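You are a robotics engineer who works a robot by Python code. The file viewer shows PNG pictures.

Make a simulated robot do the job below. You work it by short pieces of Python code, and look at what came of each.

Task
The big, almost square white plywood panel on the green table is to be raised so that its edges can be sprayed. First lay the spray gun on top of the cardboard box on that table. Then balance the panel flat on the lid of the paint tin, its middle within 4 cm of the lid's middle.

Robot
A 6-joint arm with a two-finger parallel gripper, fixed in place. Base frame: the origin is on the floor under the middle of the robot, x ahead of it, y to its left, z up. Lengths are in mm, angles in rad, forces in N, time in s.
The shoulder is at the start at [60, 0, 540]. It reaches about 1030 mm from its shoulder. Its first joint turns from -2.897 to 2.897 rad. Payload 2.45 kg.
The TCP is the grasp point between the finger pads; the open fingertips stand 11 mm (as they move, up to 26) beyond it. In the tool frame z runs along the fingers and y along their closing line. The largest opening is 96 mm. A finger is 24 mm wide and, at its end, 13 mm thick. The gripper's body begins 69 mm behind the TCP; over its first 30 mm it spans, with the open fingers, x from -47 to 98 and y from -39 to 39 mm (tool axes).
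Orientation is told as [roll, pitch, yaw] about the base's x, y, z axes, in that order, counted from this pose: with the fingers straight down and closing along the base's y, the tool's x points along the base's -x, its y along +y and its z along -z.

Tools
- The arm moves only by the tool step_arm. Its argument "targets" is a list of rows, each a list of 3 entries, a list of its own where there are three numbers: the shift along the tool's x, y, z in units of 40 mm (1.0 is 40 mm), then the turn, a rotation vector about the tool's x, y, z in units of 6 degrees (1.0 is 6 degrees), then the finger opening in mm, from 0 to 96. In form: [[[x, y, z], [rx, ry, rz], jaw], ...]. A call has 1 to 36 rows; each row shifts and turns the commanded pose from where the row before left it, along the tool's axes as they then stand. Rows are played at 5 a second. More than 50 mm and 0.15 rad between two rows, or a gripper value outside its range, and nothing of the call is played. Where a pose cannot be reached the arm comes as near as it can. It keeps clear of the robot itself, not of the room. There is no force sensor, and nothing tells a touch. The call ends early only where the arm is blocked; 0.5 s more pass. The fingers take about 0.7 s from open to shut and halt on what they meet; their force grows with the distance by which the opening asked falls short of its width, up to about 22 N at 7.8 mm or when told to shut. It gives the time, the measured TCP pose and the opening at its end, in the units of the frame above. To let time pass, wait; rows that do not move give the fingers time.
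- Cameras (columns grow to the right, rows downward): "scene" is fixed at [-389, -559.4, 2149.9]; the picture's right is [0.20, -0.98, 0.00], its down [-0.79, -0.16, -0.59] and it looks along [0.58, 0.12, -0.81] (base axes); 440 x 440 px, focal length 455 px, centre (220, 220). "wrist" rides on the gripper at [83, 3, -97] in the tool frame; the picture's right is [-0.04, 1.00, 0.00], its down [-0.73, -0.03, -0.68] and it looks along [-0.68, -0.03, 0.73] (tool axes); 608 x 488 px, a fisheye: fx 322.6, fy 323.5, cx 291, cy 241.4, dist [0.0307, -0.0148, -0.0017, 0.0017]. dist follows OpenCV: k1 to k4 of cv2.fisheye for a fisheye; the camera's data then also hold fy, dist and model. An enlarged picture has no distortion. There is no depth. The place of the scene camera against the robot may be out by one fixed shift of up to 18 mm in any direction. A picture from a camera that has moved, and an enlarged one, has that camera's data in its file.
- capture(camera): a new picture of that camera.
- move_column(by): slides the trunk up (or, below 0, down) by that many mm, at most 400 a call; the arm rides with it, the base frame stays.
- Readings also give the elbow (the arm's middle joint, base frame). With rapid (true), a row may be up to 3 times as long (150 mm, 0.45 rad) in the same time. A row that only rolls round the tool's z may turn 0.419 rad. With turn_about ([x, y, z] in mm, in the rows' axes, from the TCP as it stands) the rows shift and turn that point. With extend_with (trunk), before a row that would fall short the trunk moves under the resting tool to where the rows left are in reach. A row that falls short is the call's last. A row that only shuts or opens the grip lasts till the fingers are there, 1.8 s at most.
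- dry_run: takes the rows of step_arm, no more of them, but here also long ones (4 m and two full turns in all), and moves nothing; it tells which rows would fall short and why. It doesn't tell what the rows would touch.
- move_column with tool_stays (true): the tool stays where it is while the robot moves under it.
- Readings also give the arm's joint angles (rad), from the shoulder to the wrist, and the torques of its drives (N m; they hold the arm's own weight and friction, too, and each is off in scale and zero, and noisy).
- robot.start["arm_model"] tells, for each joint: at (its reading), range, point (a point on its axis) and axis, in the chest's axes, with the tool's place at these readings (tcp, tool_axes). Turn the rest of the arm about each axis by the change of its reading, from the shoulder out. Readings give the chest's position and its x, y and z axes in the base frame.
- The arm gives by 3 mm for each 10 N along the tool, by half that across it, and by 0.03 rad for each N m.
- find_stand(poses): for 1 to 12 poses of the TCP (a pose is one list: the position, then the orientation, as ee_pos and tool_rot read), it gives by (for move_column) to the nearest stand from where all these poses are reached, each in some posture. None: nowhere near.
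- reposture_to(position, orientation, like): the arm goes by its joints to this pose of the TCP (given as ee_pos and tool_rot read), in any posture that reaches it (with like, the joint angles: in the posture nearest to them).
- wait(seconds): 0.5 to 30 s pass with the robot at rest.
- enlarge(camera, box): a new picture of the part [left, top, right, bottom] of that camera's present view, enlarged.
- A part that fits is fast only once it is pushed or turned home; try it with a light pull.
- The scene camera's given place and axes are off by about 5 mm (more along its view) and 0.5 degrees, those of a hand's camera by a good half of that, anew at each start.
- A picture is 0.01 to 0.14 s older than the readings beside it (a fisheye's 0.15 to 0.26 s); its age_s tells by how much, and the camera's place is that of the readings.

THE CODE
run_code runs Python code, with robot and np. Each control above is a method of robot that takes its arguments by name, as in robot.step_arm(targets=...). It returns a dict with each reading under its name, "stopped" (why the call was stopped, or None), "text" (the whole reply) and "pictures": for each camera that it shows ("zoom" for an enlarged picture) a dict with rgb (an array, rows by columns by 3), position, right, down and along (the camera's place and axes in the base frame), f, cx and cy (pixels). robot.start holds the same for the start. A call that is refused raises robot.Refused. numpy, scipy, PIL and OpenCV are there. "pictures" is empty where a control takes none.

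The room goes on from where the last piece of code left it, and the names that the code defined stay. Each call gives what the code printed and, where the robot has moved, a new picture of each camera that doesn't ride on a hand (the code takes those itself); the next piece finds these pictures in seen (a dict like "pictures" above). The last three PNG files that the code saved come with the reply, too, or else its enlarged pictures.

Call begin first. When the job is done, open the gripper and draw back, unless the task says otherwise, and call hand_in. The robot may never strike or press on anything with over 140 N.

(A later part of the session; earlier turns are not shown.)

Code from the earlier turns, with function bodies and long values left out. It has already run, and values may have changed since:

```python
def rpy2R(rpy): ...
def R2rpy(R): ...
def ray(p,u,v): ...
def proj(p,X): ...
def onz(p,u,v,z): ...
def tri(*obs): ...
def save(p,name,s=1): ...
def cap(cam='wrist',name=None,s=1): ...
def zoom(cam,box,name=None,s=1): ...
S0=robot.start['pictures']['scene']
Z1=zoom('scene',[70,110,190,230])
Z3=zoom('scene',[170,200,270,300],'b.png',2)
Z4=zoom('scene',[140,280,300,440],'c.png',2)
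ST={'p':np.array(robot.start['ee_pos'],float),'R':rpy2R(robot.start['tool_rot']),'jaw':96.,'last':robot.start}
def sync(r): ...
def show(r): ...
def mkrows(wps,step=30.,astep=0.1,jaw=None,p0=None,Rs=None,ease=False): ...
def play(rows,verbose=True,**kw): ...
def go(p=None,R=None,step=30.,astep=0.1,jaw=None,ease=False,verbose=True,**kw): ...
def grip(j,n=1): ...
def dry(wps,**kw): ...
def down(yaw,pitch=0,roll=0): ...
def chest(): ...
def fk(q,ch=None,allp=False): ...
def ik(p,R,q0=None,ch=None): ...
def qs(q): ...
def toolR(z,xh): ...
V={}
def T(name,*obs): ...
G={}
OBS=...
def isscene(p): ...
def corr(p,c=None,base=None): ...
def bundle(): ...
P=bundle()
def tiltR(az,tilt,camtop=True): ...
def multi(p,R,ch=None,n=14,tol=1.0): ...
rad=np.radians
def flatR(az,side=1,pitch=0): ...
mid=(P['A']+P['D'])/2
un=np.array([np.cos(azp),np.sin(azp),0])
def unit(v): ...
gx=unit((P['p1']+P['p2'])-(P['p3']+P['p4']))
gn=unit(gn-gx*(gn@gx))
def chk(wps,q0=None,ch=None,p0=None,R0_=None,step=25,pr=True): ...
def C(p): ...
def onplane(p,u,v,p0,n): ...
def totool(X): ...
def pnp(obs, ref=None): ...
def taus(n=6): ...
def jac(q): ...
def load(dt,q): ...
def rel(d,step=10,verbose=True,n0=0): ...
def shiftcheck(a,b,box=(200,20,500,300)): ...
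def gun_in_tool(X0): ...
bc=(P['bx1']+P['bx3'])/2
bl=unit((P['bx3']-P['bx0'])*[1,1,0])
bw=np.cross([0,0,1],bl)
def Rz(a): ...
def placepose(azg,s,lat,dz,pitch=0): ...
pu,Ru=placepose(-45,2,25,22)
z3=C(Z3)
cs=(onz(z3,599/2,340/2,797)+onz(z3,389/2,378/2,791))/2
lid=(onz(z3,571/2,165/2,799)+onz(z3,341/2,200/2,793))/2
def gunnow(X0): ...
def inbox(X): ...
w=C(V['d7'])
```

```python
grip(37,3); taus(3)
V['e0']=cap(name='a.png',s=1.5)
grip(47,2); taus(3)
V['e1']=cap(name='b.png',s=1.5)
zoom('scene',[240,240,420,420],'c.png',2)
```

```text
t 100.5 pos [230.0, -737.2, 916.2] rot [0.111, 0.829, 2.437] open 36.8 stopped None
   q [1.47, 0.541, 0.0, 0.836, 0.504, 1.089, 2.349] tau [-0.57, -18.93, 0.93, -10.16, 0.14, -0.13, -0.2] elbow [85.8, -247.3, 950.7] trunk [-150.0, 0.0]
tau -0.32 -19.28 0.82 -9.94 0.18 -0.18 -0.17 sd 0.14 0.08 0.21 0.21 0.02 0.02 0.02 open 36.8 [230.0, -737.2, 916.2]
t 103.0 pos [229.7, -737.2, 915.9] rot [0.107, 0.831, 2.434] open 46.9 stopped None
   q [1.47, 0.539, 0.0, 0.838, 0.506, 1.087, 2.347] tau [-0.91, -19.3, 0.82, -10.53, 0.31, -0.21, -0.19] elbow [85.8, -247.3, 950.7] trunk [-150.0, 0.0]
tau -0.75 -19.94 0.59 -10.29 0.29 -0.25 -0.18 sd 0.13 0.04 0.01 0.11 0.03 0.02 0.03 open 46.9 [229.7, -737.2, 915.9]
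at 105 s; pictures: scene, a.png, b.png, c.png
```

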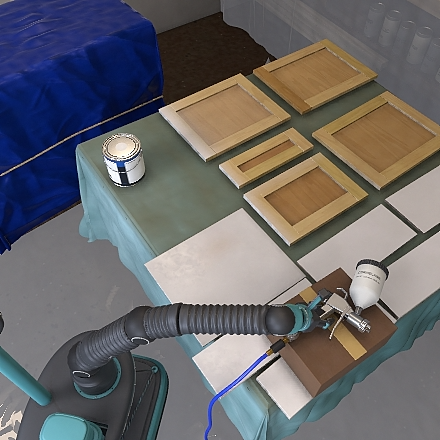

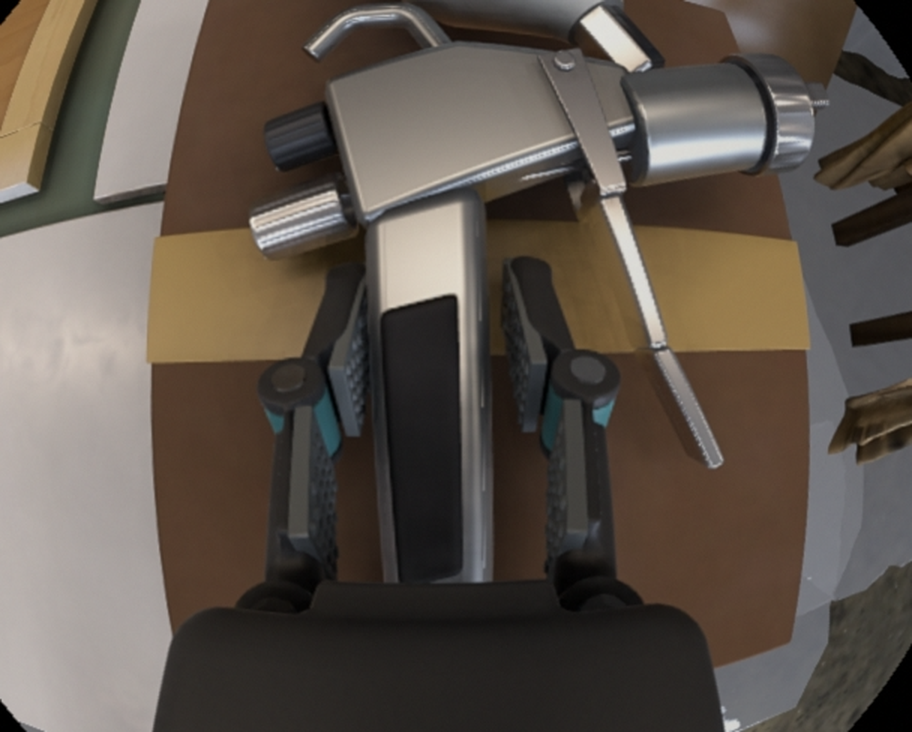

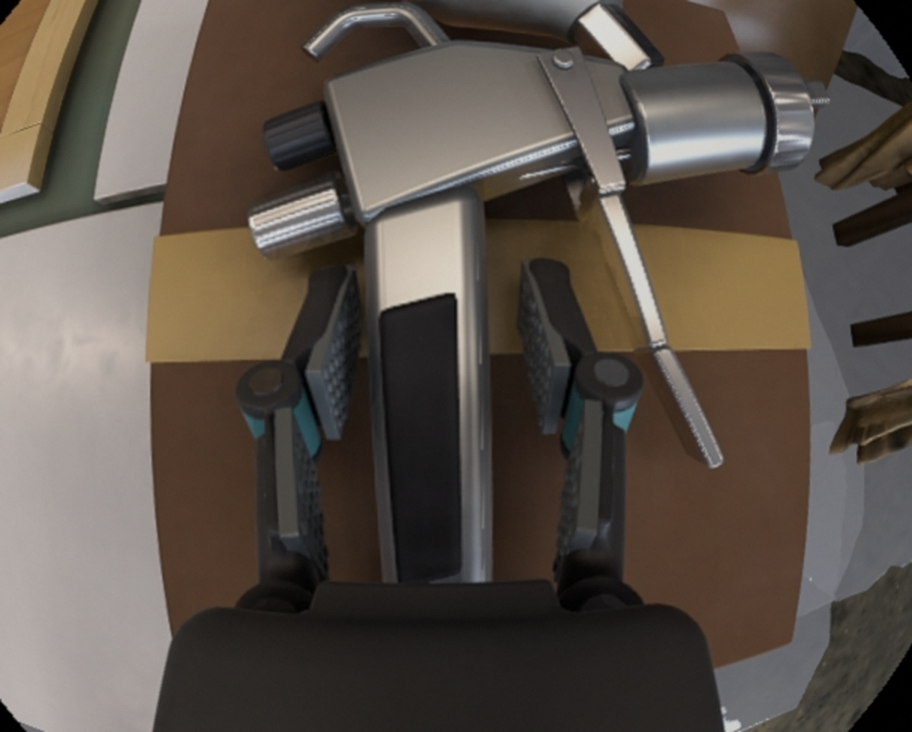

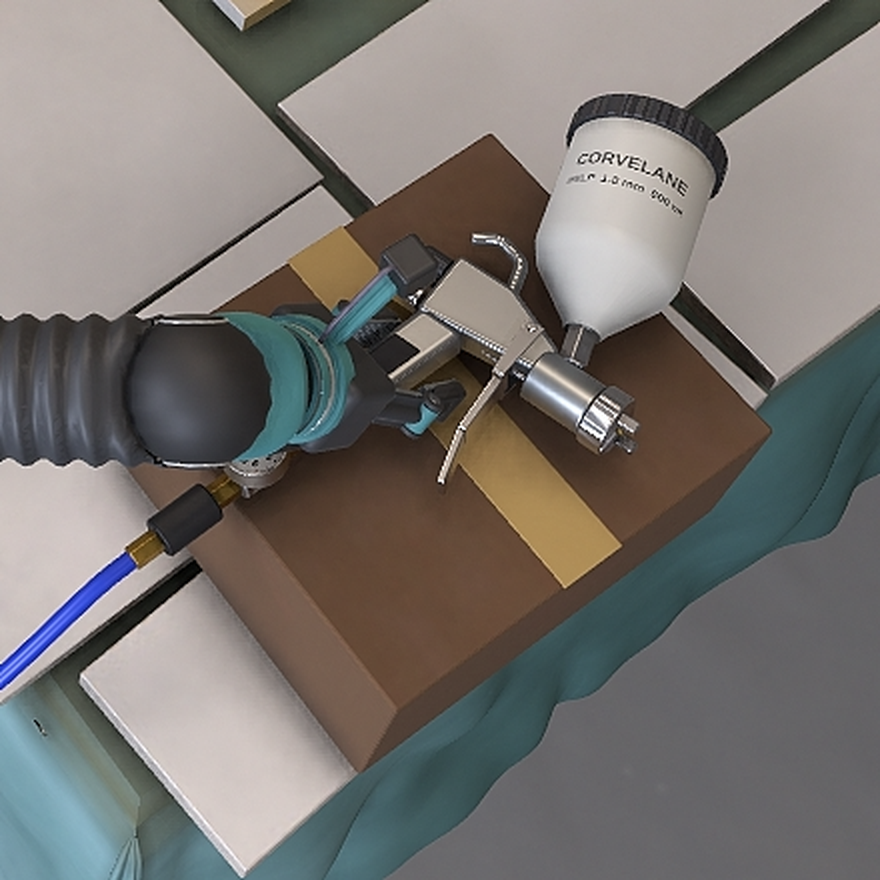

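```python
rel([0,0,8],step=2); V['e2']=cap(name='a.png',s=1.0)
rel(np.array([0,0,14])-ST['R'][:,2]*30,step=8)
chk([(ST['p']+[-25,60,45],ST['R'])])
rel([-25,60,45],step=15)
V['e3']=cap(name='b.png',s=1.5)
go([230,-520,1030],None,step=30)
V['e4']=zoom('scene',[200,230,420,440],'c.png',2)
```

```text
t 106.5 pos [231.4, -738.1, 921.7] rot [0.109, 0.829, 2.436] open 46.9 stopped None
   q [1.468, 0.545, 0.0, 0.813, 0.499, 1.103, 2.36] tau [0.06, -22.51, 0.78, -12.61, 0.54, -0.59, -0.14] elbow [87.5, -248.0, 948.5] trunk [-150.0, 0.0]
t 108.1 pos [216.2, -722.5, 955.2] rot [0.109, 0.829, 2.435] open 46.9 stopped None
   q [1.491, 0.527, 0.0, 0.75, 0.496, 1.185, 2.381] tau [-0.67, -21.57, 1.01, -12.44, 0.5, -0.57, -0.09] elbow [81.0, -240.1, 954.3] trunk [-150.0, 0.0]
[ 191.2 -662.5 1000.2] [1.53 0.37 0.00 0.87 0.51 1.23 2.36] err 0.0 maxdq 0.05
t 109.7 pos [192.6, -660.4, 1000.7] rot [0.109, 0.831, 2.437] open 46.9 stopped None
   q [1.527, 0.367, 0.0, 0.878, 0.513, 1.23, 2.365] tau [-0.63, -17.14, 1.0, -11.9, 0.51, -0.59, -0.07] elbow [69.1, -186.4, 987.9] trunk [-150.0, 0.0]
t 111.2 pos [227.2, -522.0, 1031.1] rot [0.108, 0.827, 2.439] open 46.9 stopped None
   q [1.422, 0.016, 0.0, 1.264, 0.456, 1.159, 2.438] tau [0.38, -10.88, 0.76, -11.47, 0.59, -0.59, -0.19] elbow [65.1, -44.9, 1029.9] trunk [-150.0, 0.0]
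at 111 s; pictures: scene, a.png, b.png, c.png
```

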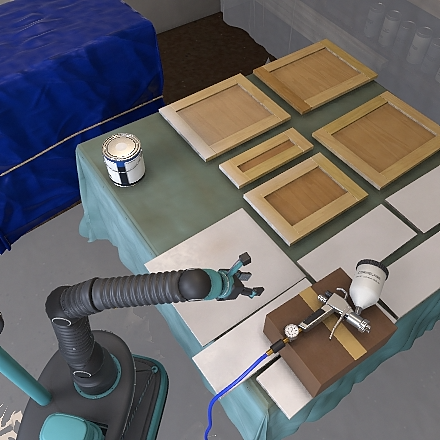

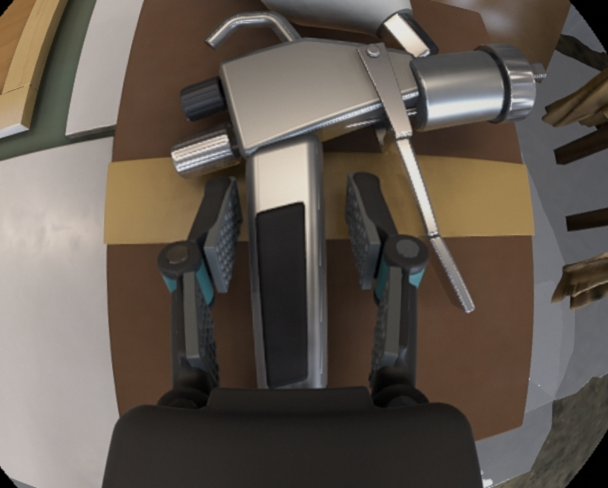

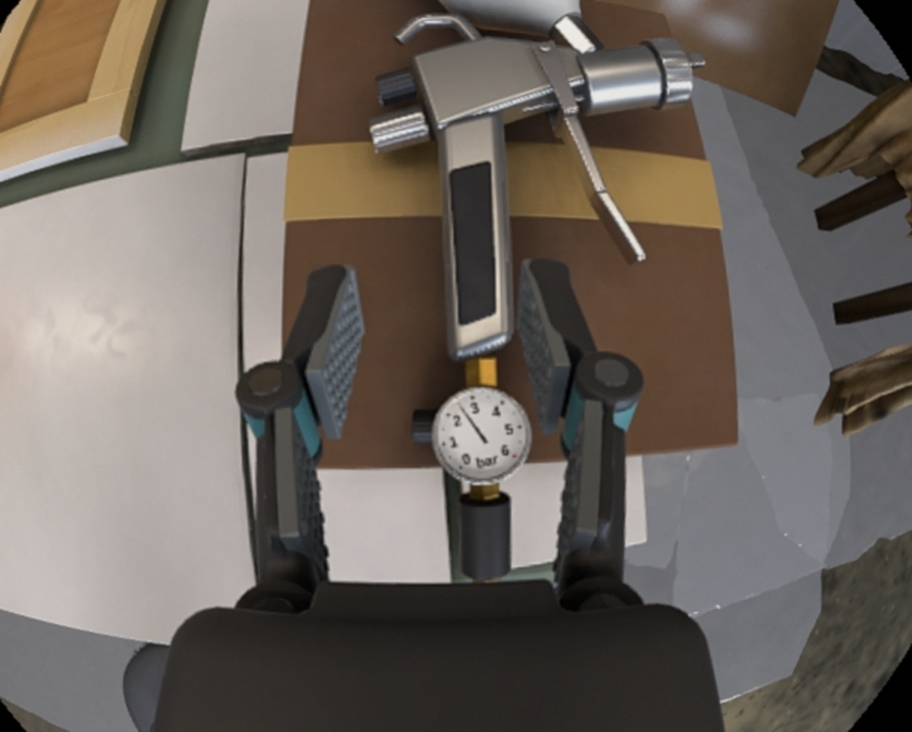

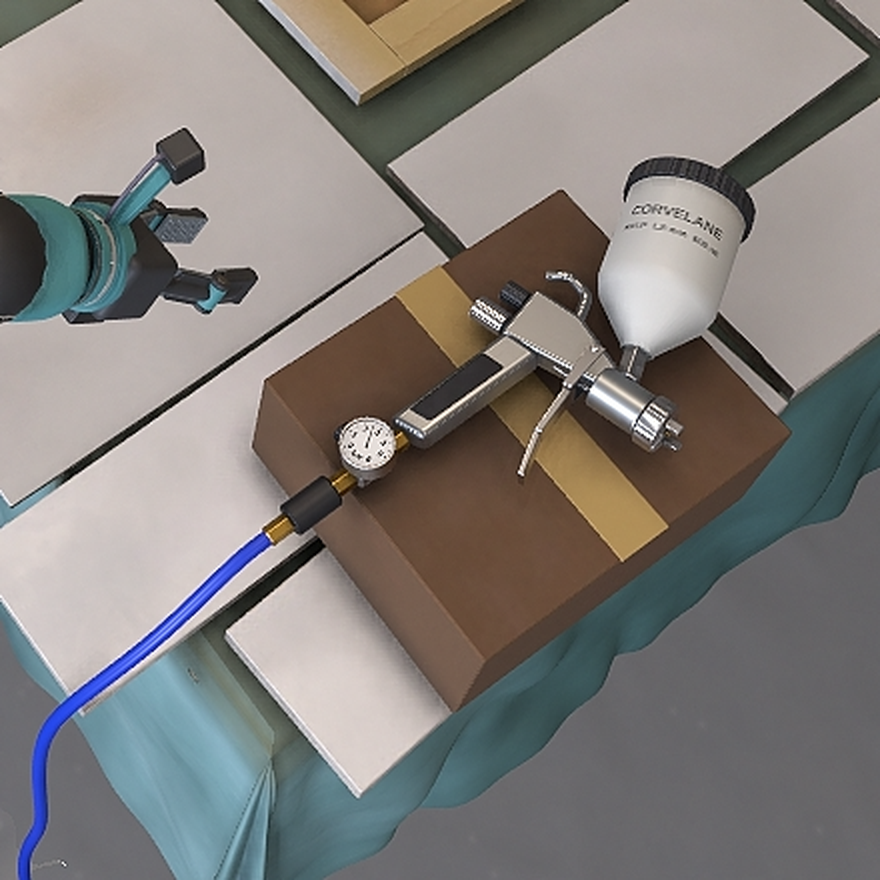

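```python
ut=np.array([-un[1],un[0],0])  # along the edge toward A
def edgept(s,d,z): 
    p=mid+ut*s+un*d; p[2]=z; return p
chL=np.array([0,0,465.])
azg=rad(-33); RF=flatR(azg,1); zf=RF[:,2]
pg=edgept(-36,24,745)
print('pg',pg)
print('to level, trunk up')
q,_=chk([([330,-350,1030],tiltR(rad(-35),rad(60))),([300,-350,1030],flatR(azg,1,rad(-15)))])
print('trunk down')
q,_=chk([(pg-zf*70+[0,0,80],RF),(pg-zf*70,RF),(pg,RF),(pg+[0,0,40],RF),(pg+[20,20,200],RF),([628,-26,945],flatR(rad(30),1)),([628,-26,905],flatR(rad(30),1)),([560,-66,905],flatR(rad(30),1))],q0=q,ch=chL,p0=[300,-350,880],R0_=flatR(azg,1,rad(-15)))
# blue stack
print(tri((C(V['t2']),783/1.5,95/1.5),(C(V['t1']),727/1.5,203/1.5)))
print(tri((C(V['t2']),887/1.5,228/1.5),(C(V['t1']),791/1.5,344/1.5)))
print(tri((C(V['t2']),497/1.5,530/1.5),(C(S0),164,92)))
zoom('scene',[0,0,220,220],'a.png',2)
```

```text
pg [ 250.5 -304.6  745. ]
to level, trunk up
[ 330. -350. 1030.] [1.13 -0.34 0.00 1.70 0.59 0.89 2.47] err 0.0 maxdq 0.06
[ 300. -350. 1030.] [1.32 -0.43 0.00 1.90 1.11 0.82 0.40] err 0.0 maxdq 0.17
trunk down
[ 191.8 -266.5  825. ] [1.93 -0.68 0.00 2.33 1.59 1.35 -0.08] err 0.0 maxdq 0.16
[ 191.8 -266.5  745. ] [1.93 -0.66 0.00 2.53 1.64 1.36 -0.30] err 0.0 maxdq 0.08
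[ 250.5 -304.6  745. ] [1.55 -0.57 0.00 2.49 1.80 1.01 -0.41] err 0.0 maxdq 0.21
[ 250.5 -304.6  785. ] [1.55 -0.59 0.00 2.39 1.72 0.99 -0.27] err 0.0 maxdq 0.14
[ 270.5 -284.6  945. ] [1.42 -0.60 0.00 1.98 1.40 0.86 0.26] err 0.0 maxdq 0.09
[628. -26. 945.] [0.35 -0.05 0.00 1.56 1.52 0.87 0.08] err 0.0 maxdq 0.09
[628. -26. 905.] [0.35 -0.06 0.00 1.68 1.61 0.87 -0.06] err 0.0 maxdq 0.14
[560. -66. 905.] [0.52 -0.17 0.00 1.78 1.60 1.05 -0.05] err 0.0 maxdq 0.06
(array([700.7, 949.5, -38.9]), [3.8, 3.8])
(array([750.9, 888.3, 490.1]), [2.0, 2.0])
(array([1447. ,  130.4,  676.4]), [32.1, 32.1])
at 111 s; pictures: a.png
```

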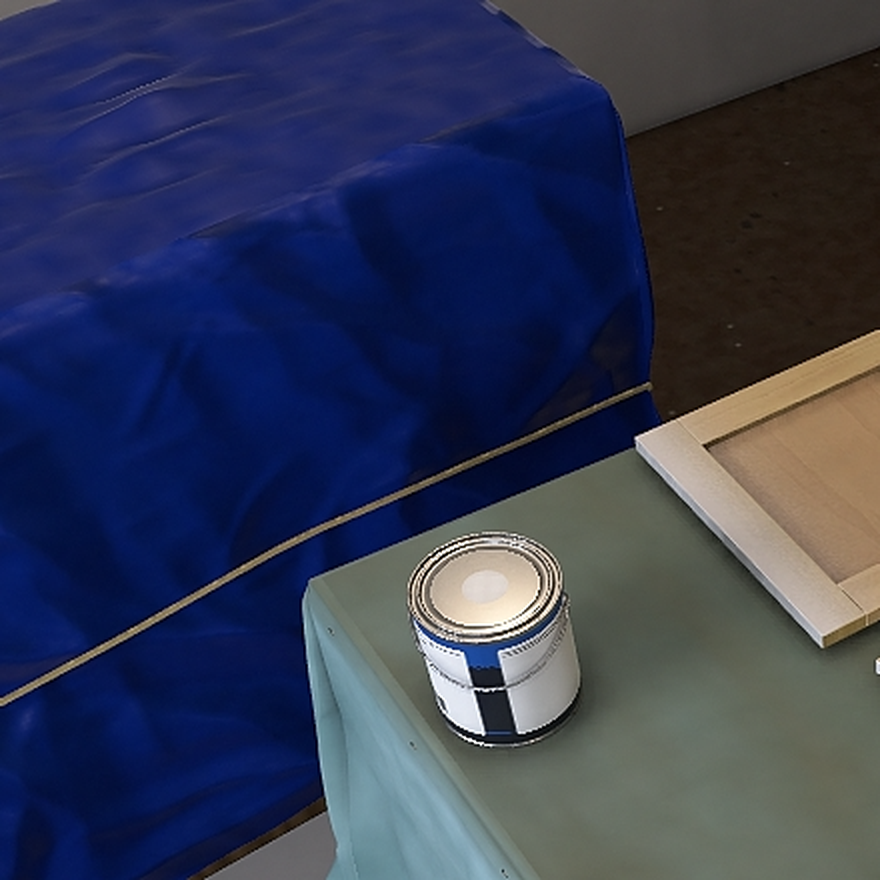

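```python
go([330,-350,1030],tiltR(rad(-35),rad(60)),jaw=40)
V['p0']=cap(name='a.png',s=1.5)
go([300,-350,1030],flatR(azg,1,rad(-15)))
r=robot.move_column(by=-150); sync(r); show(r)
print(ST['p'])
dry([(pg-zf*70+[0,0,80],RF),(pg-zf*70,RF),(pg,RF),(pg+[0,0,40],RF)],step=30,astep=0.1)
V['p1']=cap(name='b.png',s=1.5)
```

```text
t 113.1 pos [330.8, -349.3, 1029.5] rot [0.005, 1.046, 2.532] open 39.7 stopped None
   q [1.126, -0.342, 0.0, 1.7, 0.578, 0.888, 2.475] tau [0.89, -2.23, 0.86, -12.99, 0.66, -0.73, -0.14] elbow [15.3, 91.9, 1020.0] trunk [-150.0, 0.0]
t 114.1 pos [325.7, -348.4, 1030.9] rot [0.449, 1.024, 3.018] open 39.7 stopped None
   q [1.134, -0.367, 0.0, 1.735, 0.6, 0.841, 2.206] tau [0.57, -1.9, 0.92, -12.55, 0.64, -0.72, -0.16] elbow [12.1, 99.7, 1016.6] trunk [-150.0, 0.0]
t 116.5 pos [325.6, -350.0, 881.1] rot [0.444, 1.024, 3.015] open 39.7 stopped None
   q [1.136, -0.365, 0.0, 1.735, 0.602, 0.841, 2.206] tau [-0.31, -2.59, 0.84, -12.26, 0.64, -0.79, -0.1] elbow [11.8, 101.4, 868.0] trunk [0.0, 150.0]
[ 325.6 -350.   881.1]
23 would fall short: row 1, 2, 3, 4, 5, 6, 7, 8, 9, 10, 11, 12, 13, 14, 15, 16, 17, 18 (row 1: the arm would meet the robot's body; short by 11.0 mm and 0.087 rad; another posture of the arm reaches the last pose; with extend_with the robot looks for a place from which the rows are in reach)
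at 117 s; pictures: scene, a.png, b.png
```

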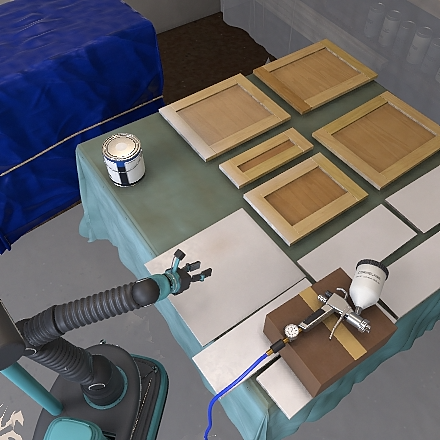

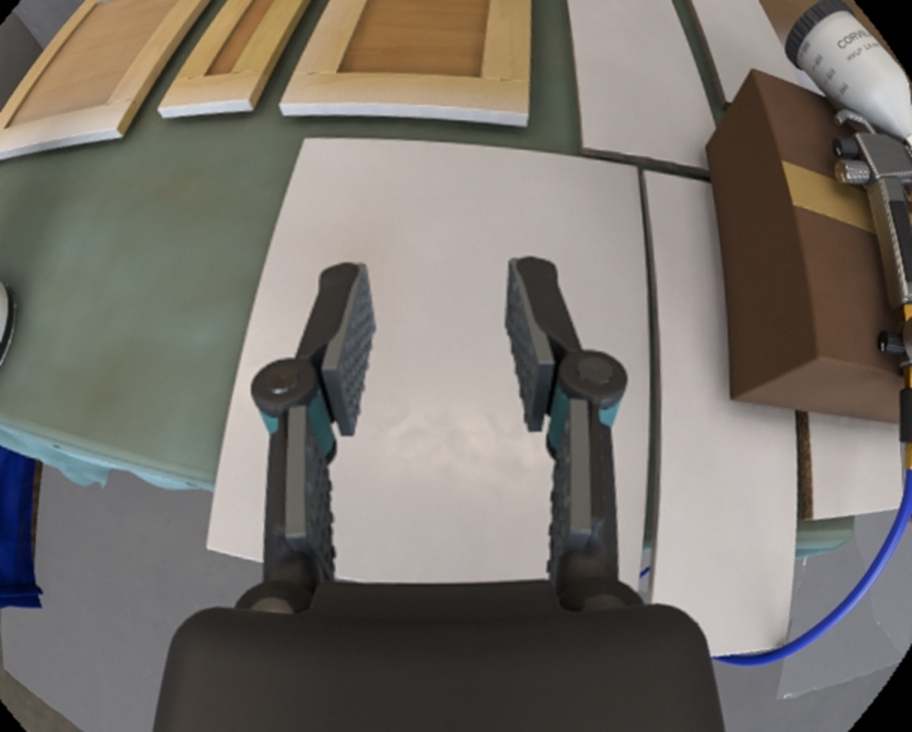

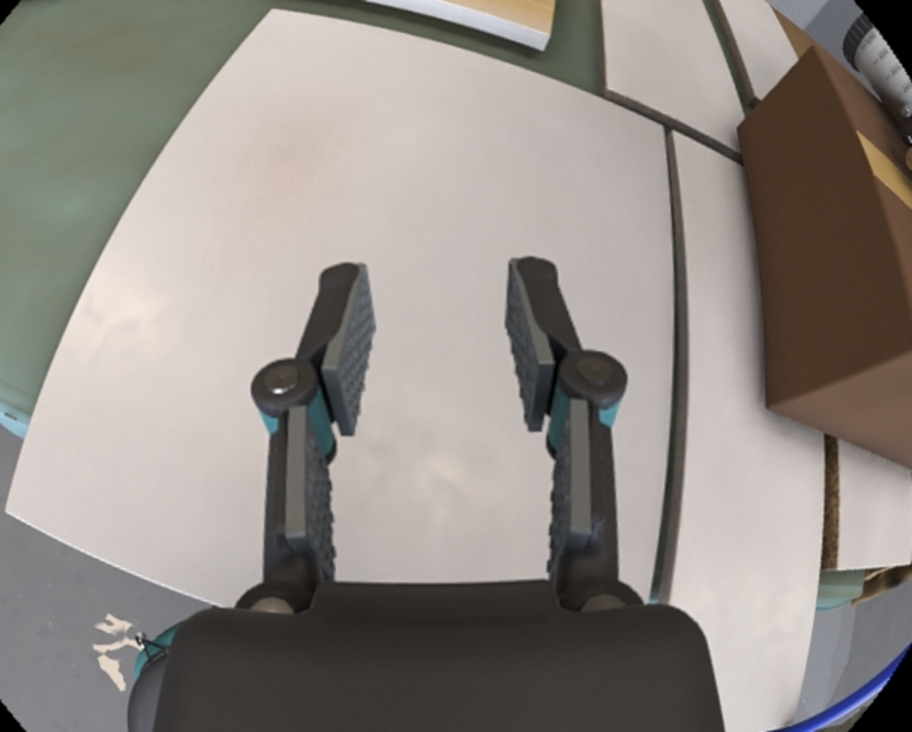

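```python
def play(rows,verbose=True,**kw):
    for i in range(0,len(rows),36):
        r=robot.step_arm(targets=rows[i:i+36],**kw); sync(r); ST['jaw']=rows[i:i+36][-1][2]
        short=[l for l in r['text'].split('\n') if 'reach' in l or 'short' in l or 'block' in l]
        if r['stopped'] or short:
            print('STOPPED',r['stopped'],short); show(r); raise RuntimeError('move fell short')
    if verbose: show(r)
    return r
zoom('scene',[0,250,190,440],'a.png',2)
def pose(p,R): return [float(x) for x in p]+[float(x) for x in R2rpy(R)]
for s,a in [(-36,-33),(0,-43),(-60,-28),(-90,-20),(60,-60),(100,-68),(140,-76),(170,-82)]:
    R=flatR(rad(a),1); p=edgept(s,24,745)
    r=robot.find_stand(poses=[pose(p,R)]); r2=robot.find_stand(poses=[pose(p,R),pose(p-R[:,2]*55,R)])
    print(s,a,r['text'],'|',r2['text'],[qs(q) for q in multi(p,R,ch=chL,n=4)][:1])
```

```text
-36 -33 by: 0.0 | by: 0.0 ['[1.55 -0.57 0.00 2.49 1.80 1.01 -0.41]']
0 -43 by: None | by: None ['[1.18 -0.72 0.00 2.55 2.09 0.49 -0.57]']
-60 -28 by: 0.0 | by: 0.0 ['[1.67 -0.47 0.00 2.43 1.73 1.21 -0.42]']
-90 -20 by: 0.0 | by: 0.0 ['[1.77 -0.31 0.00 2.33 1.63 1.44 -0.45]']
60 -60 by: 0.0 | by: None ['[0.29 -0.67 0.00 2.53 -1.86 0.80 -2.74]']
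100 -68 by: 0.0 | by: 0.0 ['[0.00 -0.52 0.00 2.46 -1.72 1.21 -2.75]']
140 -76 by: 0.0 | by: 0.0 ['[-0.15 -0.35 0.00 2.35 -1.61 1.48 -2.71]']
170 -82 by: 0.0 | by: 0.0 ['[-0.21 -0.23 0.00 2.26 -1.54 1.64 -2.68]']
at 117 s; pictures: scene, a.png
```

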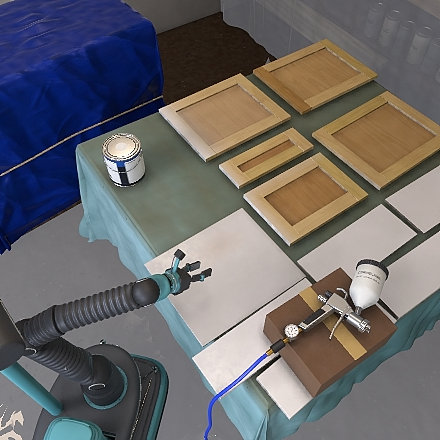

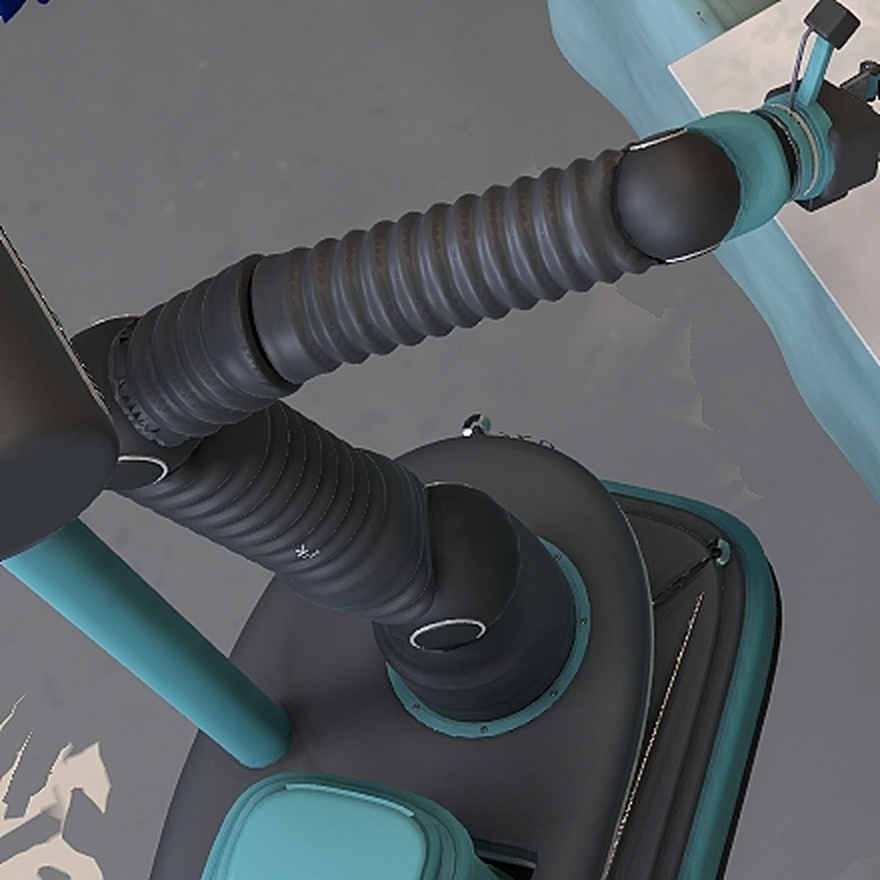

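```python
RT=flatR(rad(25),1)
pathA=[([290,-410,900],ST['R']),([240,-400,880],flatR(azg,1,rad(-15))),([195,-340,850],RF),(pg-zf*70+[0,0,70],RF),(pg-zf*70,RF),(pg,RF)]
pathB=[(pg+[0,0,40],RF),(pg+zf*100+[0,0,90],RF),(pg+zf*180+[0,0,200],RF),([620,-10,945],RT),([620,-10,900],RT),([540,-50,900],RT)]
chk(pathA+pathB)
dry(pathA,step=25,astep=0.12)
dry(pathA+pathB,step=60,astep=0.3)
```

```text
[ 290. -410.  900.] [1.33 -0.24 0.00 1.59 0.75 0.98 2.04] err 0.0 maxdq 0.11
[ 240. -400.  880.] [1.57 -0.33 0.00 1.83 1.22 1.04 0.24] err 0.0 maxdq 0.17
[ 195. -340.  850.] [1.80 -0.49 0.00 2.17 1.61 1.23 -0.12] err 0.0 maxdq 0.14
[ 191.8 -266.5  815. ] [1.93 -0.68 0.00 2.35 1.59 1.35 -0.11] err 0.0 maxdq 0.06
[ 191.8 -266.5  745. ] [1.93 -0.66 0.00 2.53 1.64 1.36 -0.31] err 0.0 maxdq 0.10
[ 250.5 -304.6  745. ] [1.55 -0.57 0.00 2.49 1.80 1.01 -0.41] err 0.0 maxdq 0.21
[ 250.5 -304.6  785. ] [1.55 -0.59 0.00 2.39 1.73 0.99 -0.28] err 0.0 maxdq 0.14
[ 334.4 -359.1  835. ] [1.22 -0.41 0.00 2.16 1.80 0.66 -0.29] err 0.0 maxdq 0.10
[ 401.5 -402.6  945. ] [1.07 -0.24 0.00 1.74 1.45 0.50 0.14] err 0.0 maxdq 0.11
[620. -10. 945.] [0.28 -0.11 0.00 1.63 1.51 0.72 0.08] err 0.0 maxdq 0.05
[620. -10. 900.] [0.28 -0.13 0.00 1.76 1.64 0.72 -0.09] err 0.0 maxdq 0.18
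[540. -50. 900.] [0.48 -0.27 0.00 1.88 1.61 0.92 -0.06] err 0.0 maxdq 0.07
29 every row is in reach
32 would fall short: row 18, 19, 20, 21, 22, 23, 24, 25, 26, 27, 28, 29, 30, 31, 32 (row 18: the arm would meet the robot's body; short by 50.0 mm and 0.0 rad; another posture of the arm reaches the last pose; with extend_with the robot looks for a place from which the rows are in reach)
at 117 s; pictures: scene
```

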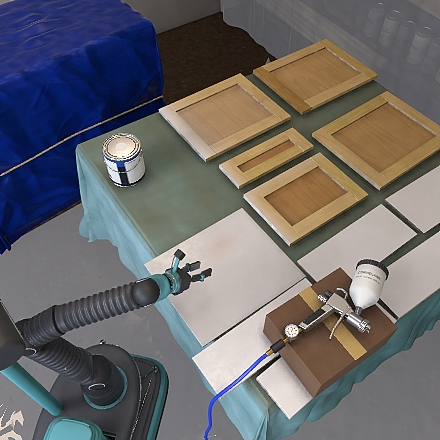

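```python
import time
t0=time.time()
def okq(q):
    p,R=fk(np.array(q,float)); r=robot.find_stand(poses=[pose(p,R)]); return r['text'].strip()=='by: 0.0'
BND={}
for q1 in (0.2,0.4,0.6,0.8,1.0,1.2,1.3,1.4,1.5,1.6,1.7):
    lo,hi=-0.85,0.1
    for i in range(5):
        m=(lo+hi)/2
        if okq([q1,m,0,2.2,1.6,0.9,-0.2]): hi=m
        else: lo=m
    BND[q1]=hi; print(q1,round(hi,2),end=' | ')
print(time.time()-t0)
```

```text
0.2 -0.82 | 0.4 -0.82 | 0.6 -0.35 | 0.8 -0.35 | 1.0 -0.35 | 1.2 -0.35 | 1.3 -0.35 | 1.4 -0.82 | 1.5 -0.82 | 1.6 -0.82 | 1.7 -0.82 | 8.31829309463501
at 117 s; pictures: scene
```

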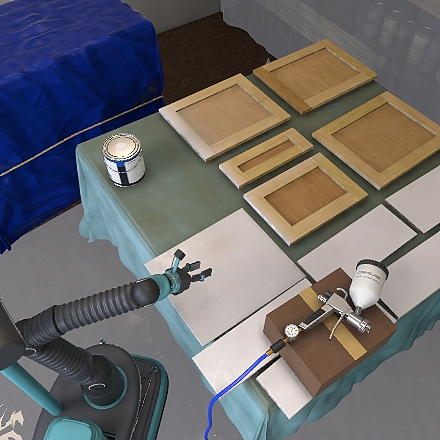

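```python
for p_,R_ in pathA[:4]: go(p_,R_,step=25,astep=0.1)
V['q0']=cap(name='a.png',s=1.5)
```

```text
t 117.6 pos [288.6, -408.6, 899.5] rot [0.456, 1.027, 3.026] open 39.7 stopped None
   q [1.332, -0.25, 0.0, 1.599, 0.754, 0.977, 2.025] tau [-0.6, -4.68, 0.69, -11.65, 0.69, -0.65, -0.06] elbow [42.2, 61.6, 877.7] trunk [0.0, 150.0]
t 120.8 pos [241.7, -401.0, 880.3] rot [1.304, -0.001, -2.152] open 39.7 stopped None
   q [1.562, -0.328, 0.0, 1.829, 1.211, 1.028, 0.253] tau [-0.25, -2.98, 0.74, -13.18, 0.97, -0.22, -0.08] elbow [59.5, 94.7, 874.2] trunk [0.0, 150.0]
t 122.2 pos [195.0, -339.3, 850.5] rot [1.575, -0.002, -2.147] open 39.7 stopped None
   q [1.803, -0.492, 0.0, 2.175, 1.616, 1.229, -0.122] tau [-0.72, 0.75, 0.53, -12.78, 1.23, 0.08, -0.08] elbow [99.7, 155.4, 851.6] trunk [0.0, 150.0]
t 123.3 pos [190.5, -266.5, 815.4] rot [1.572, 0.001, -2.139] open 39.7 stopped None
   q [1.936, -0.674, 0.0, 2.353, 1.595, 1.367, -0.11] tau [-0.93, 5.16, 0.71, -12.44, 1.2, 0.13, -0.08] elbow [139.9, 211.8, 817.9] trunk [0.0, 150.0]
at 123 s; pictures: scene, a.png
```

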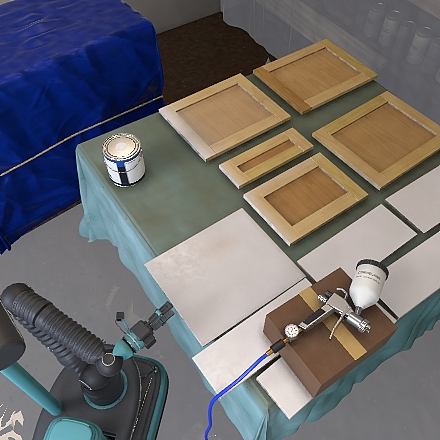

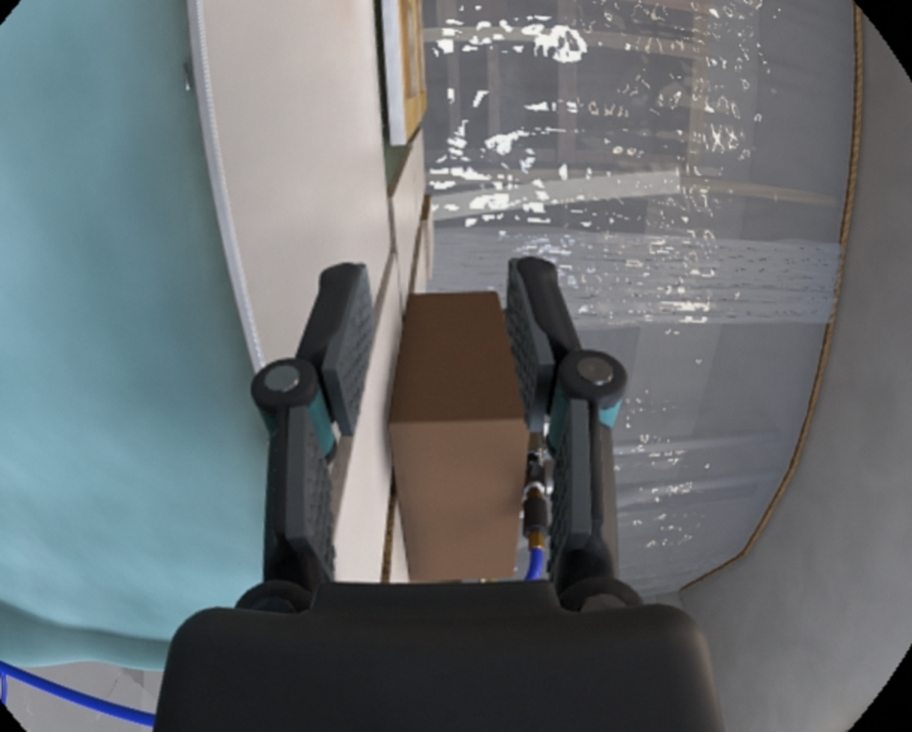

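```python
V['q0z']=zoom('wrist',[80,40,280,240],'c.png',1.5)
go(pg-zf*70,RF,step=15)
V['q1']=cap(name='a.png',s=1.5)
V['q1z']=zoom('wrist',[200,100,400,300],'b.png',1.5)
```

```text
t 124.7 pos [192.2, -267.7, 743.8] rot [1.573, 0.004, -2.146] open 39.7 stopped None
   q [1.92, -0.658, 0.0, 2.532, 1.641, 1.354, -0.307] tau [-0.36, 4.15, 0.84, -12.55, 1.15, 0.27, -0.07] elbow [135.4, 209.0, 821.6] trunk [0.0, 150.0]
at 125 s; pictures: scene, c.png, a.png, b.png
```

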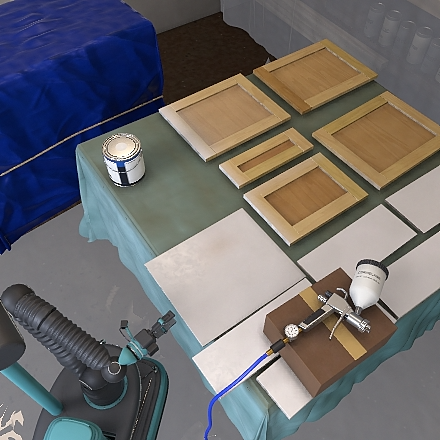

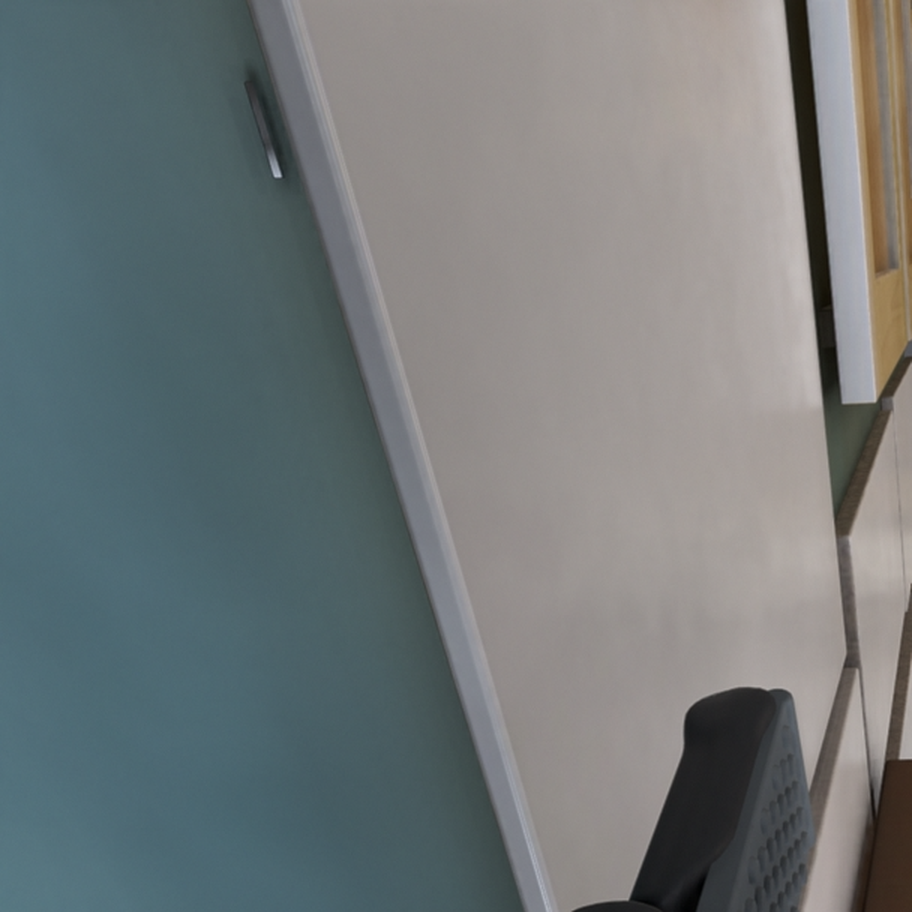

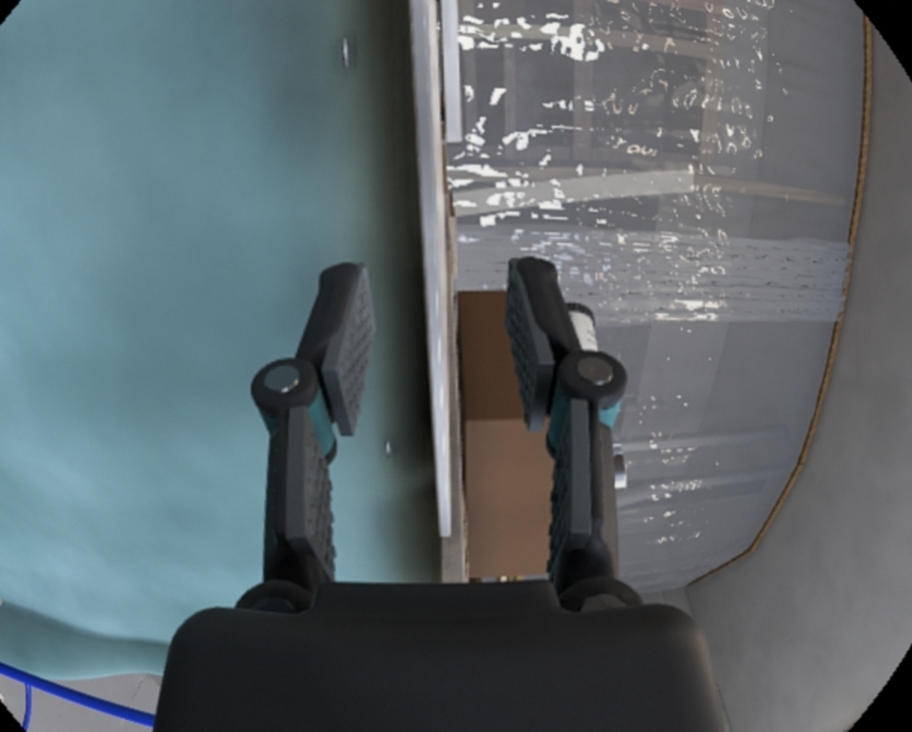

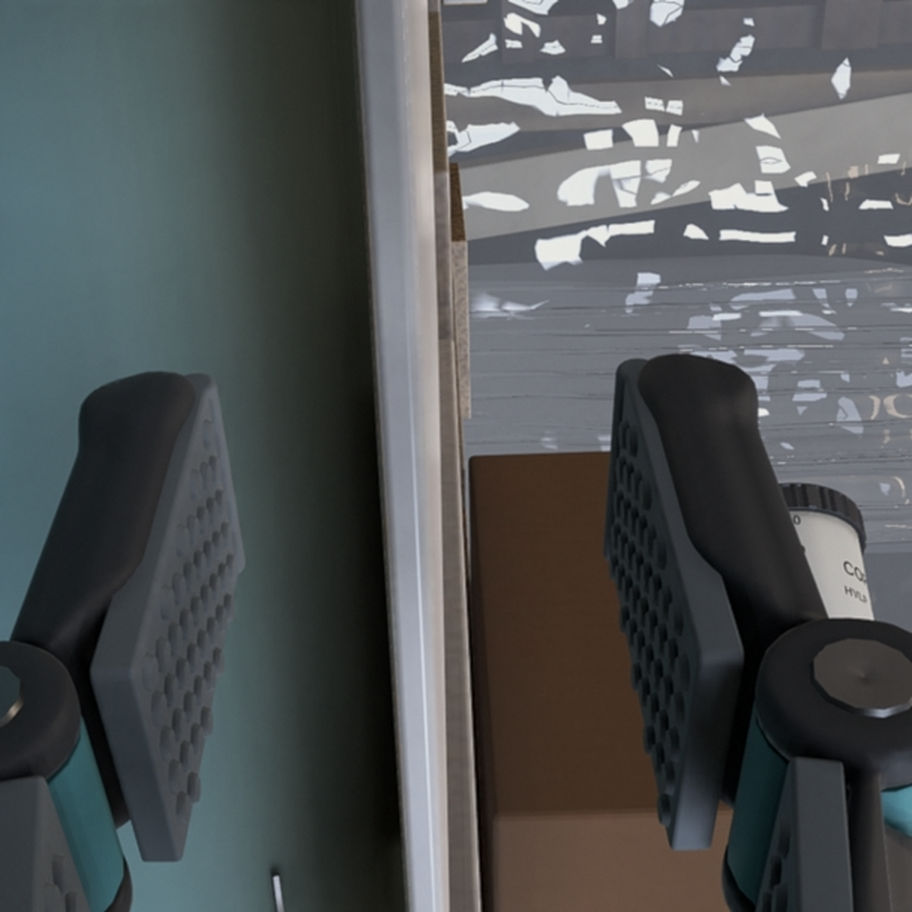

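```python
def pc(X): d=np.array(X)-mid; return np.array([d@ut,d@un,X[2]])
w=C(V['q1z'])
for uv in [(357,50),(414,50),(380,450),(423,450),(402,850),(437,850)]:
    print(uv,pc(onplane(w,uv[0]/1.5,uv[1]/1.5,mid,un)))
w=C(V['q0z'])
for uv in [(250,0),(301,0),(385,450),(422,450),(520,900),(553,900)]:
    print(uv,pc(onplane(w,uv[0]/1.5,uv[1]/1.5,mid,un)))
X,e=tri((C(V['q0z']),264/1.5,130/1.5),(C(V['q1']),346/1.5,52/1.5)); print('staple',pc(X),e)
print('table edge pts',[pc(onz(C(Z4),u/2,v/2,741)) for u,v in[(705,700),(607,540),(412,328)]],pc(onz(C(Z1),27,128,741)))
OBS['A']+=[('p0',207,548,1.5),('p1',5,511,1.5)];OBS['B']+=[('p0',303,139,1.5),('p1',272,9,1.5)];OBS['C']+=[('p0',638,167,1.5),('p1',665,125,1.5)]
for n in 'ABC': print(n,P[n],tri(*[(C(V[k]),u/s,v/s) for k,u,v,s in OBS[n][-2:]]))
```

```text
(357, 50) [ -6.7   0.  738.9]
(414, 50) [ -7.  -0. 745.]
(380, 450) [-52.7   0.  738.9]
(423, 450) [-52.9  -0.  744.2]
(402, 850) [-118.    -0.   738.7]
(437, 850) [-118.2   -0.   743.9]
(250, 0) [ 40.    0.  738.3]
(301, 0) [ 39.8   0.  744.1]
(385, 450) [ -7.4  -0.  738.3]
(422, 450) [ -7.6  -0.  743.4]
(520, 900) [-80.   -0.  738.3]
(553, 900) [-80.2   0.  744.1]
staple [ 31.9  46.4 710.9] [0.7, 0.7]
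table edge pts [array([-451.9,   56.2,  741. ]), array([-353.7,   65.2,  741. ]), array([-189.4,   46.9,  741. ])] [893.1  63.9 741. ]
A [ 385.9 -125.5  746.9] (array([ 386.2, -122.3,  742.7]), [0.2, 0.2])
B [ 707.6 -428.3  747.1] (array([ 710.4, -427. ,  745.3]), [2.0, 2.0])
C [ 448.2 -700.3  747.9] (array([ 447.8, -698.7,  751.8]), [0.8, 0.8])
at 125 s; pictures: none, as the robot has not moved
```

```python
pg=edgept(-36,17,741.5)
go(pg-zf*62,RF,jaw=26,step=10)
go(pg-zf*20,RF,step=10,verbose=False)
go(pg,RF,step=5)
tb0=taus(4)
V['r0']=cap(name='a.png',s=1.5)
grip(10,2); grip(0,3); taus(4)
V['r1']=cap(name='b.png',s=1.5)
zoom('scene',[110,250,220,360],'c.png',2)
```

```text
t 125.5 pos [193.1, -265.8, 740.8] rot [1.565, -0.004, -2.147] open 25.6 stopped None
   q [1.918, -0.663, 0.0, 2.534, 1.635, 1.351, -0.311] tau [0.51, 4.21, 0.8, -12.32, 1.21, 0.36, -0.07] elbow [136.1, 208.5, 818.2] trunk [0.0, 150.0]
t 128.0 pos [243.8, -301.1, 740.6] rot [1.571, 0.003, -2.146] open 25.6 stopped None
   q [1.578, -0.579, 0.0, 2.505, 1.789, 1.042, -0.408] tau [0.61, 2.29, 0.73, -12.91, 1.14, 0.45, -0.16] elbow [58.8, 195.6, 833.3] trunk [0.0, 150.0]
tau -0.04 2.44 0.75 -12.52 1.06 0.41 -0.12 sd 0.17 0.21 0.13 0.08 0.01 0.03 0.02 open 25.6 [243.6, -301.0, 740.8]
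t 131.1 pos [243.5, -300.8, 741.1] rot [1.572, 0.001, -2.148] open 10.1 stopped None
   q [1.58, -0.581, 0.0, 2.505, 1.789, 1.044, -0.41] tau [-0.16, 2.57, 1.02, -11.77, 0.74, 0.32, -0.15] elbow [59.7, 195.3, 835.4] trunk [0.0, 150.0]
t 132.2 pos [245.2, -300.0, 742.8] rot [1.58, -0.001, -2.147] open 6.2 stopped None
   q [1.576, -0.581, 0.0, 2.505, 1.799, 1.044, -0.417] tau [-0.25, 4.77, 0.64, -7.07, -0.4, -0.08, -0.08] elbow [62.5, 194.7, 835.9] trunk [0.0, 150.0]
tau 0.18 4.40 0.86 -7.47 -0.34 -0.10 -0.10 sd 0.13 0.07 0.21 0.11 0.01 0.03 0.02 open 6.2 [245.2, -300.0, 742.8]
at 134 s; pictures: scene, a.png, b.png, c.png
```

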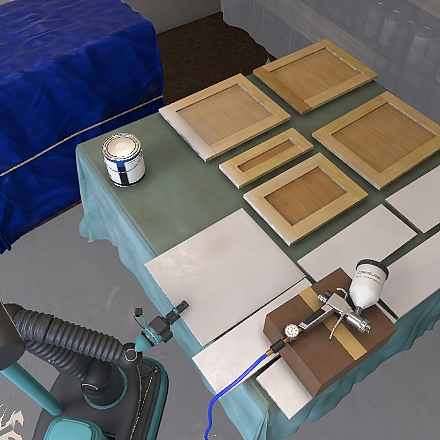

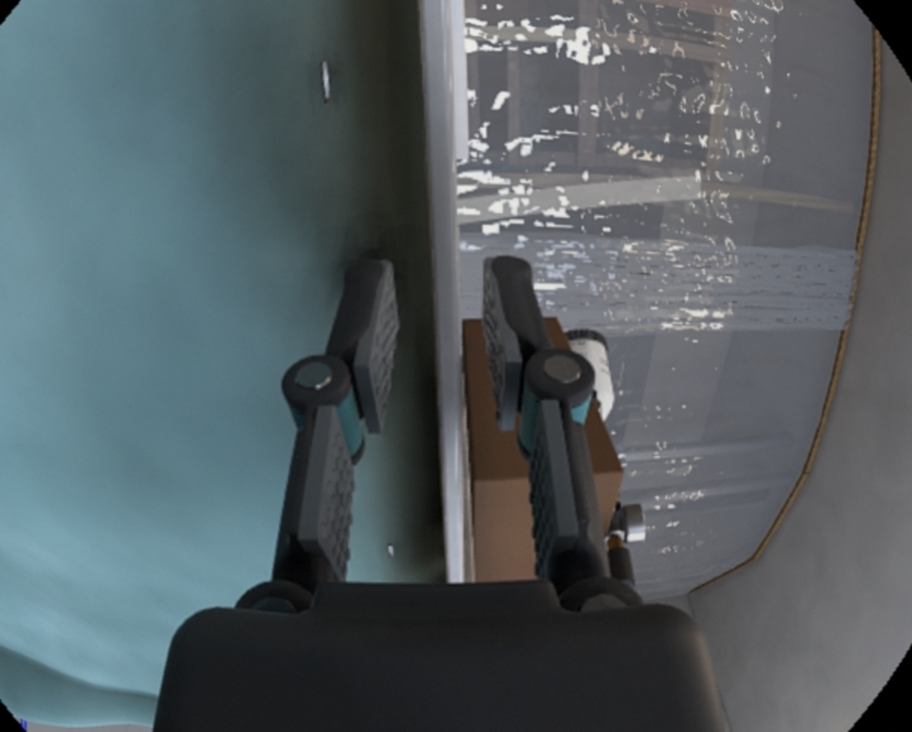

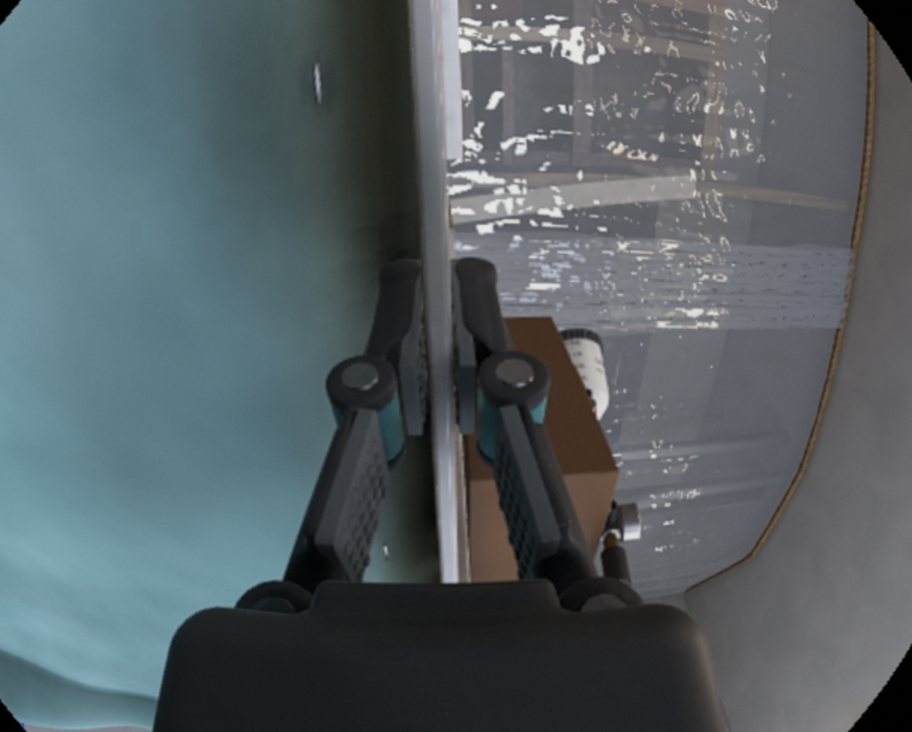

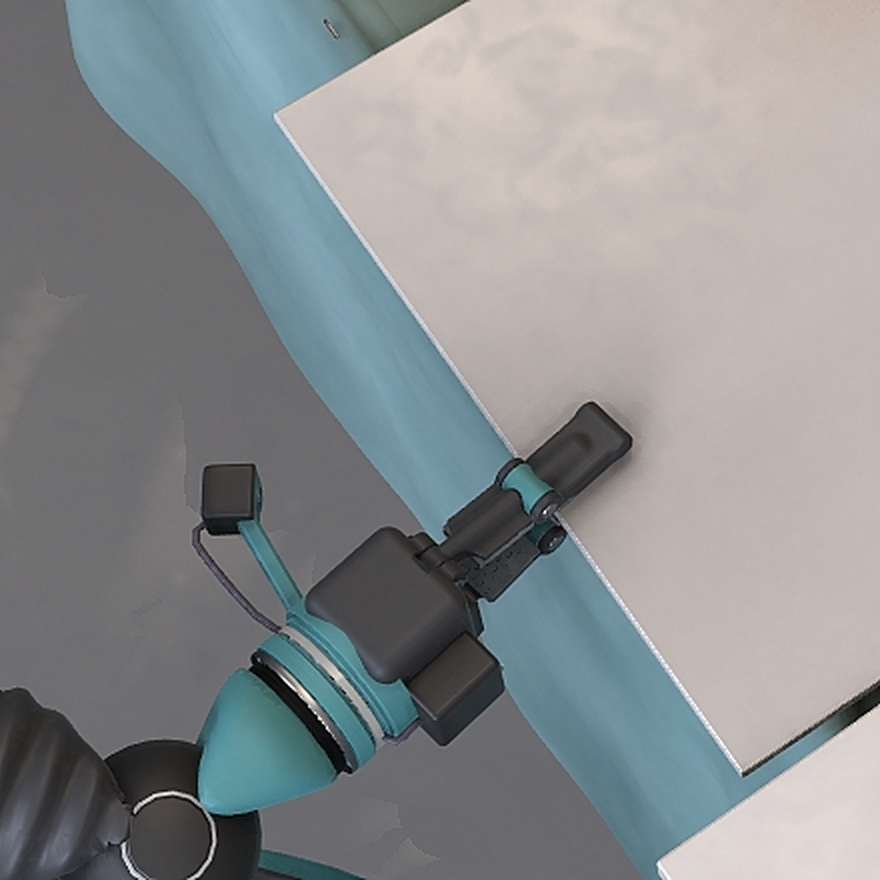

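```python
for i in range(7):
    r=rel([0,0,3],step=1.5,verbose=False); print(r['t'],r['ee_pos'],r['tool_rot'],r['opening'],r['joint torques'])
    if r['opening']>11: break
tt=taus(4); load(tt-tb0,ST['last']['joint angles'])
V['r2']=cap(name='b.png',s=1.5)
```

```text
134.9 [245.2, -300.0, 743.0] [1.572, 0.003, -2.147] 6.2 [0.77, 1.67, 0.88, -14.12, 1.4, 0.5, -0.07]
135.7 [244.2, -300.1, 747.1] [1.57, 0.002, -2.145] 6.2 [0.21, 1.72, 0.71, -14.71, 1.71, 0.56, -0.12]
136.6 [244.7, -300.1, 748.9] [1.57, 0.002, -2.145] 6.2 [-0.3, 1.58, 0.82, -14.8, 1.8, 0.66, -0.1]
137.3 [244.2, -299.5, 752.9] [1.566, 0.004, -2.147] 6.2 [-0.28, 1.51, 0.87, -14.24, 1.76, 0.54, -0.18]
138.0 [244.5, -299.8, 754.2] [1.564, 0.004, -2.147] 6.2 [-0.07, 1.27, 0.67, -15.08, 1.79, 0.67, -0.24]
138.8 [244.2, -302.3, 757.0] [1.563, 0.004, -2.145] 6.2 [-0.01, 1.64, 1.01, -15.88, 2.17, 0.72, -0.29]
139.5 [245.1, -301.5, 760.7] [1.56, 0.004, -2.146] 6.4 [-0.53, 0.77, 0.94, -16.22, 2.24, 0.72, -0.23]
tau 0.16 1.00 0.77 -16.10 2.30 0.73 -0.22 sd 0.18 0.11 0.08 0.13 0.01 0.06 0.02 open 6.4 [245.0, -301.6, 760.7]
Fz -6.4 Mx 0.10 My 0.03 CoM offset [  4.5 -15. ] res [-0.4 -1.2  0.5 -1.3  3.2  0.7]
at 142 s; pictures: scene, b.png
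```

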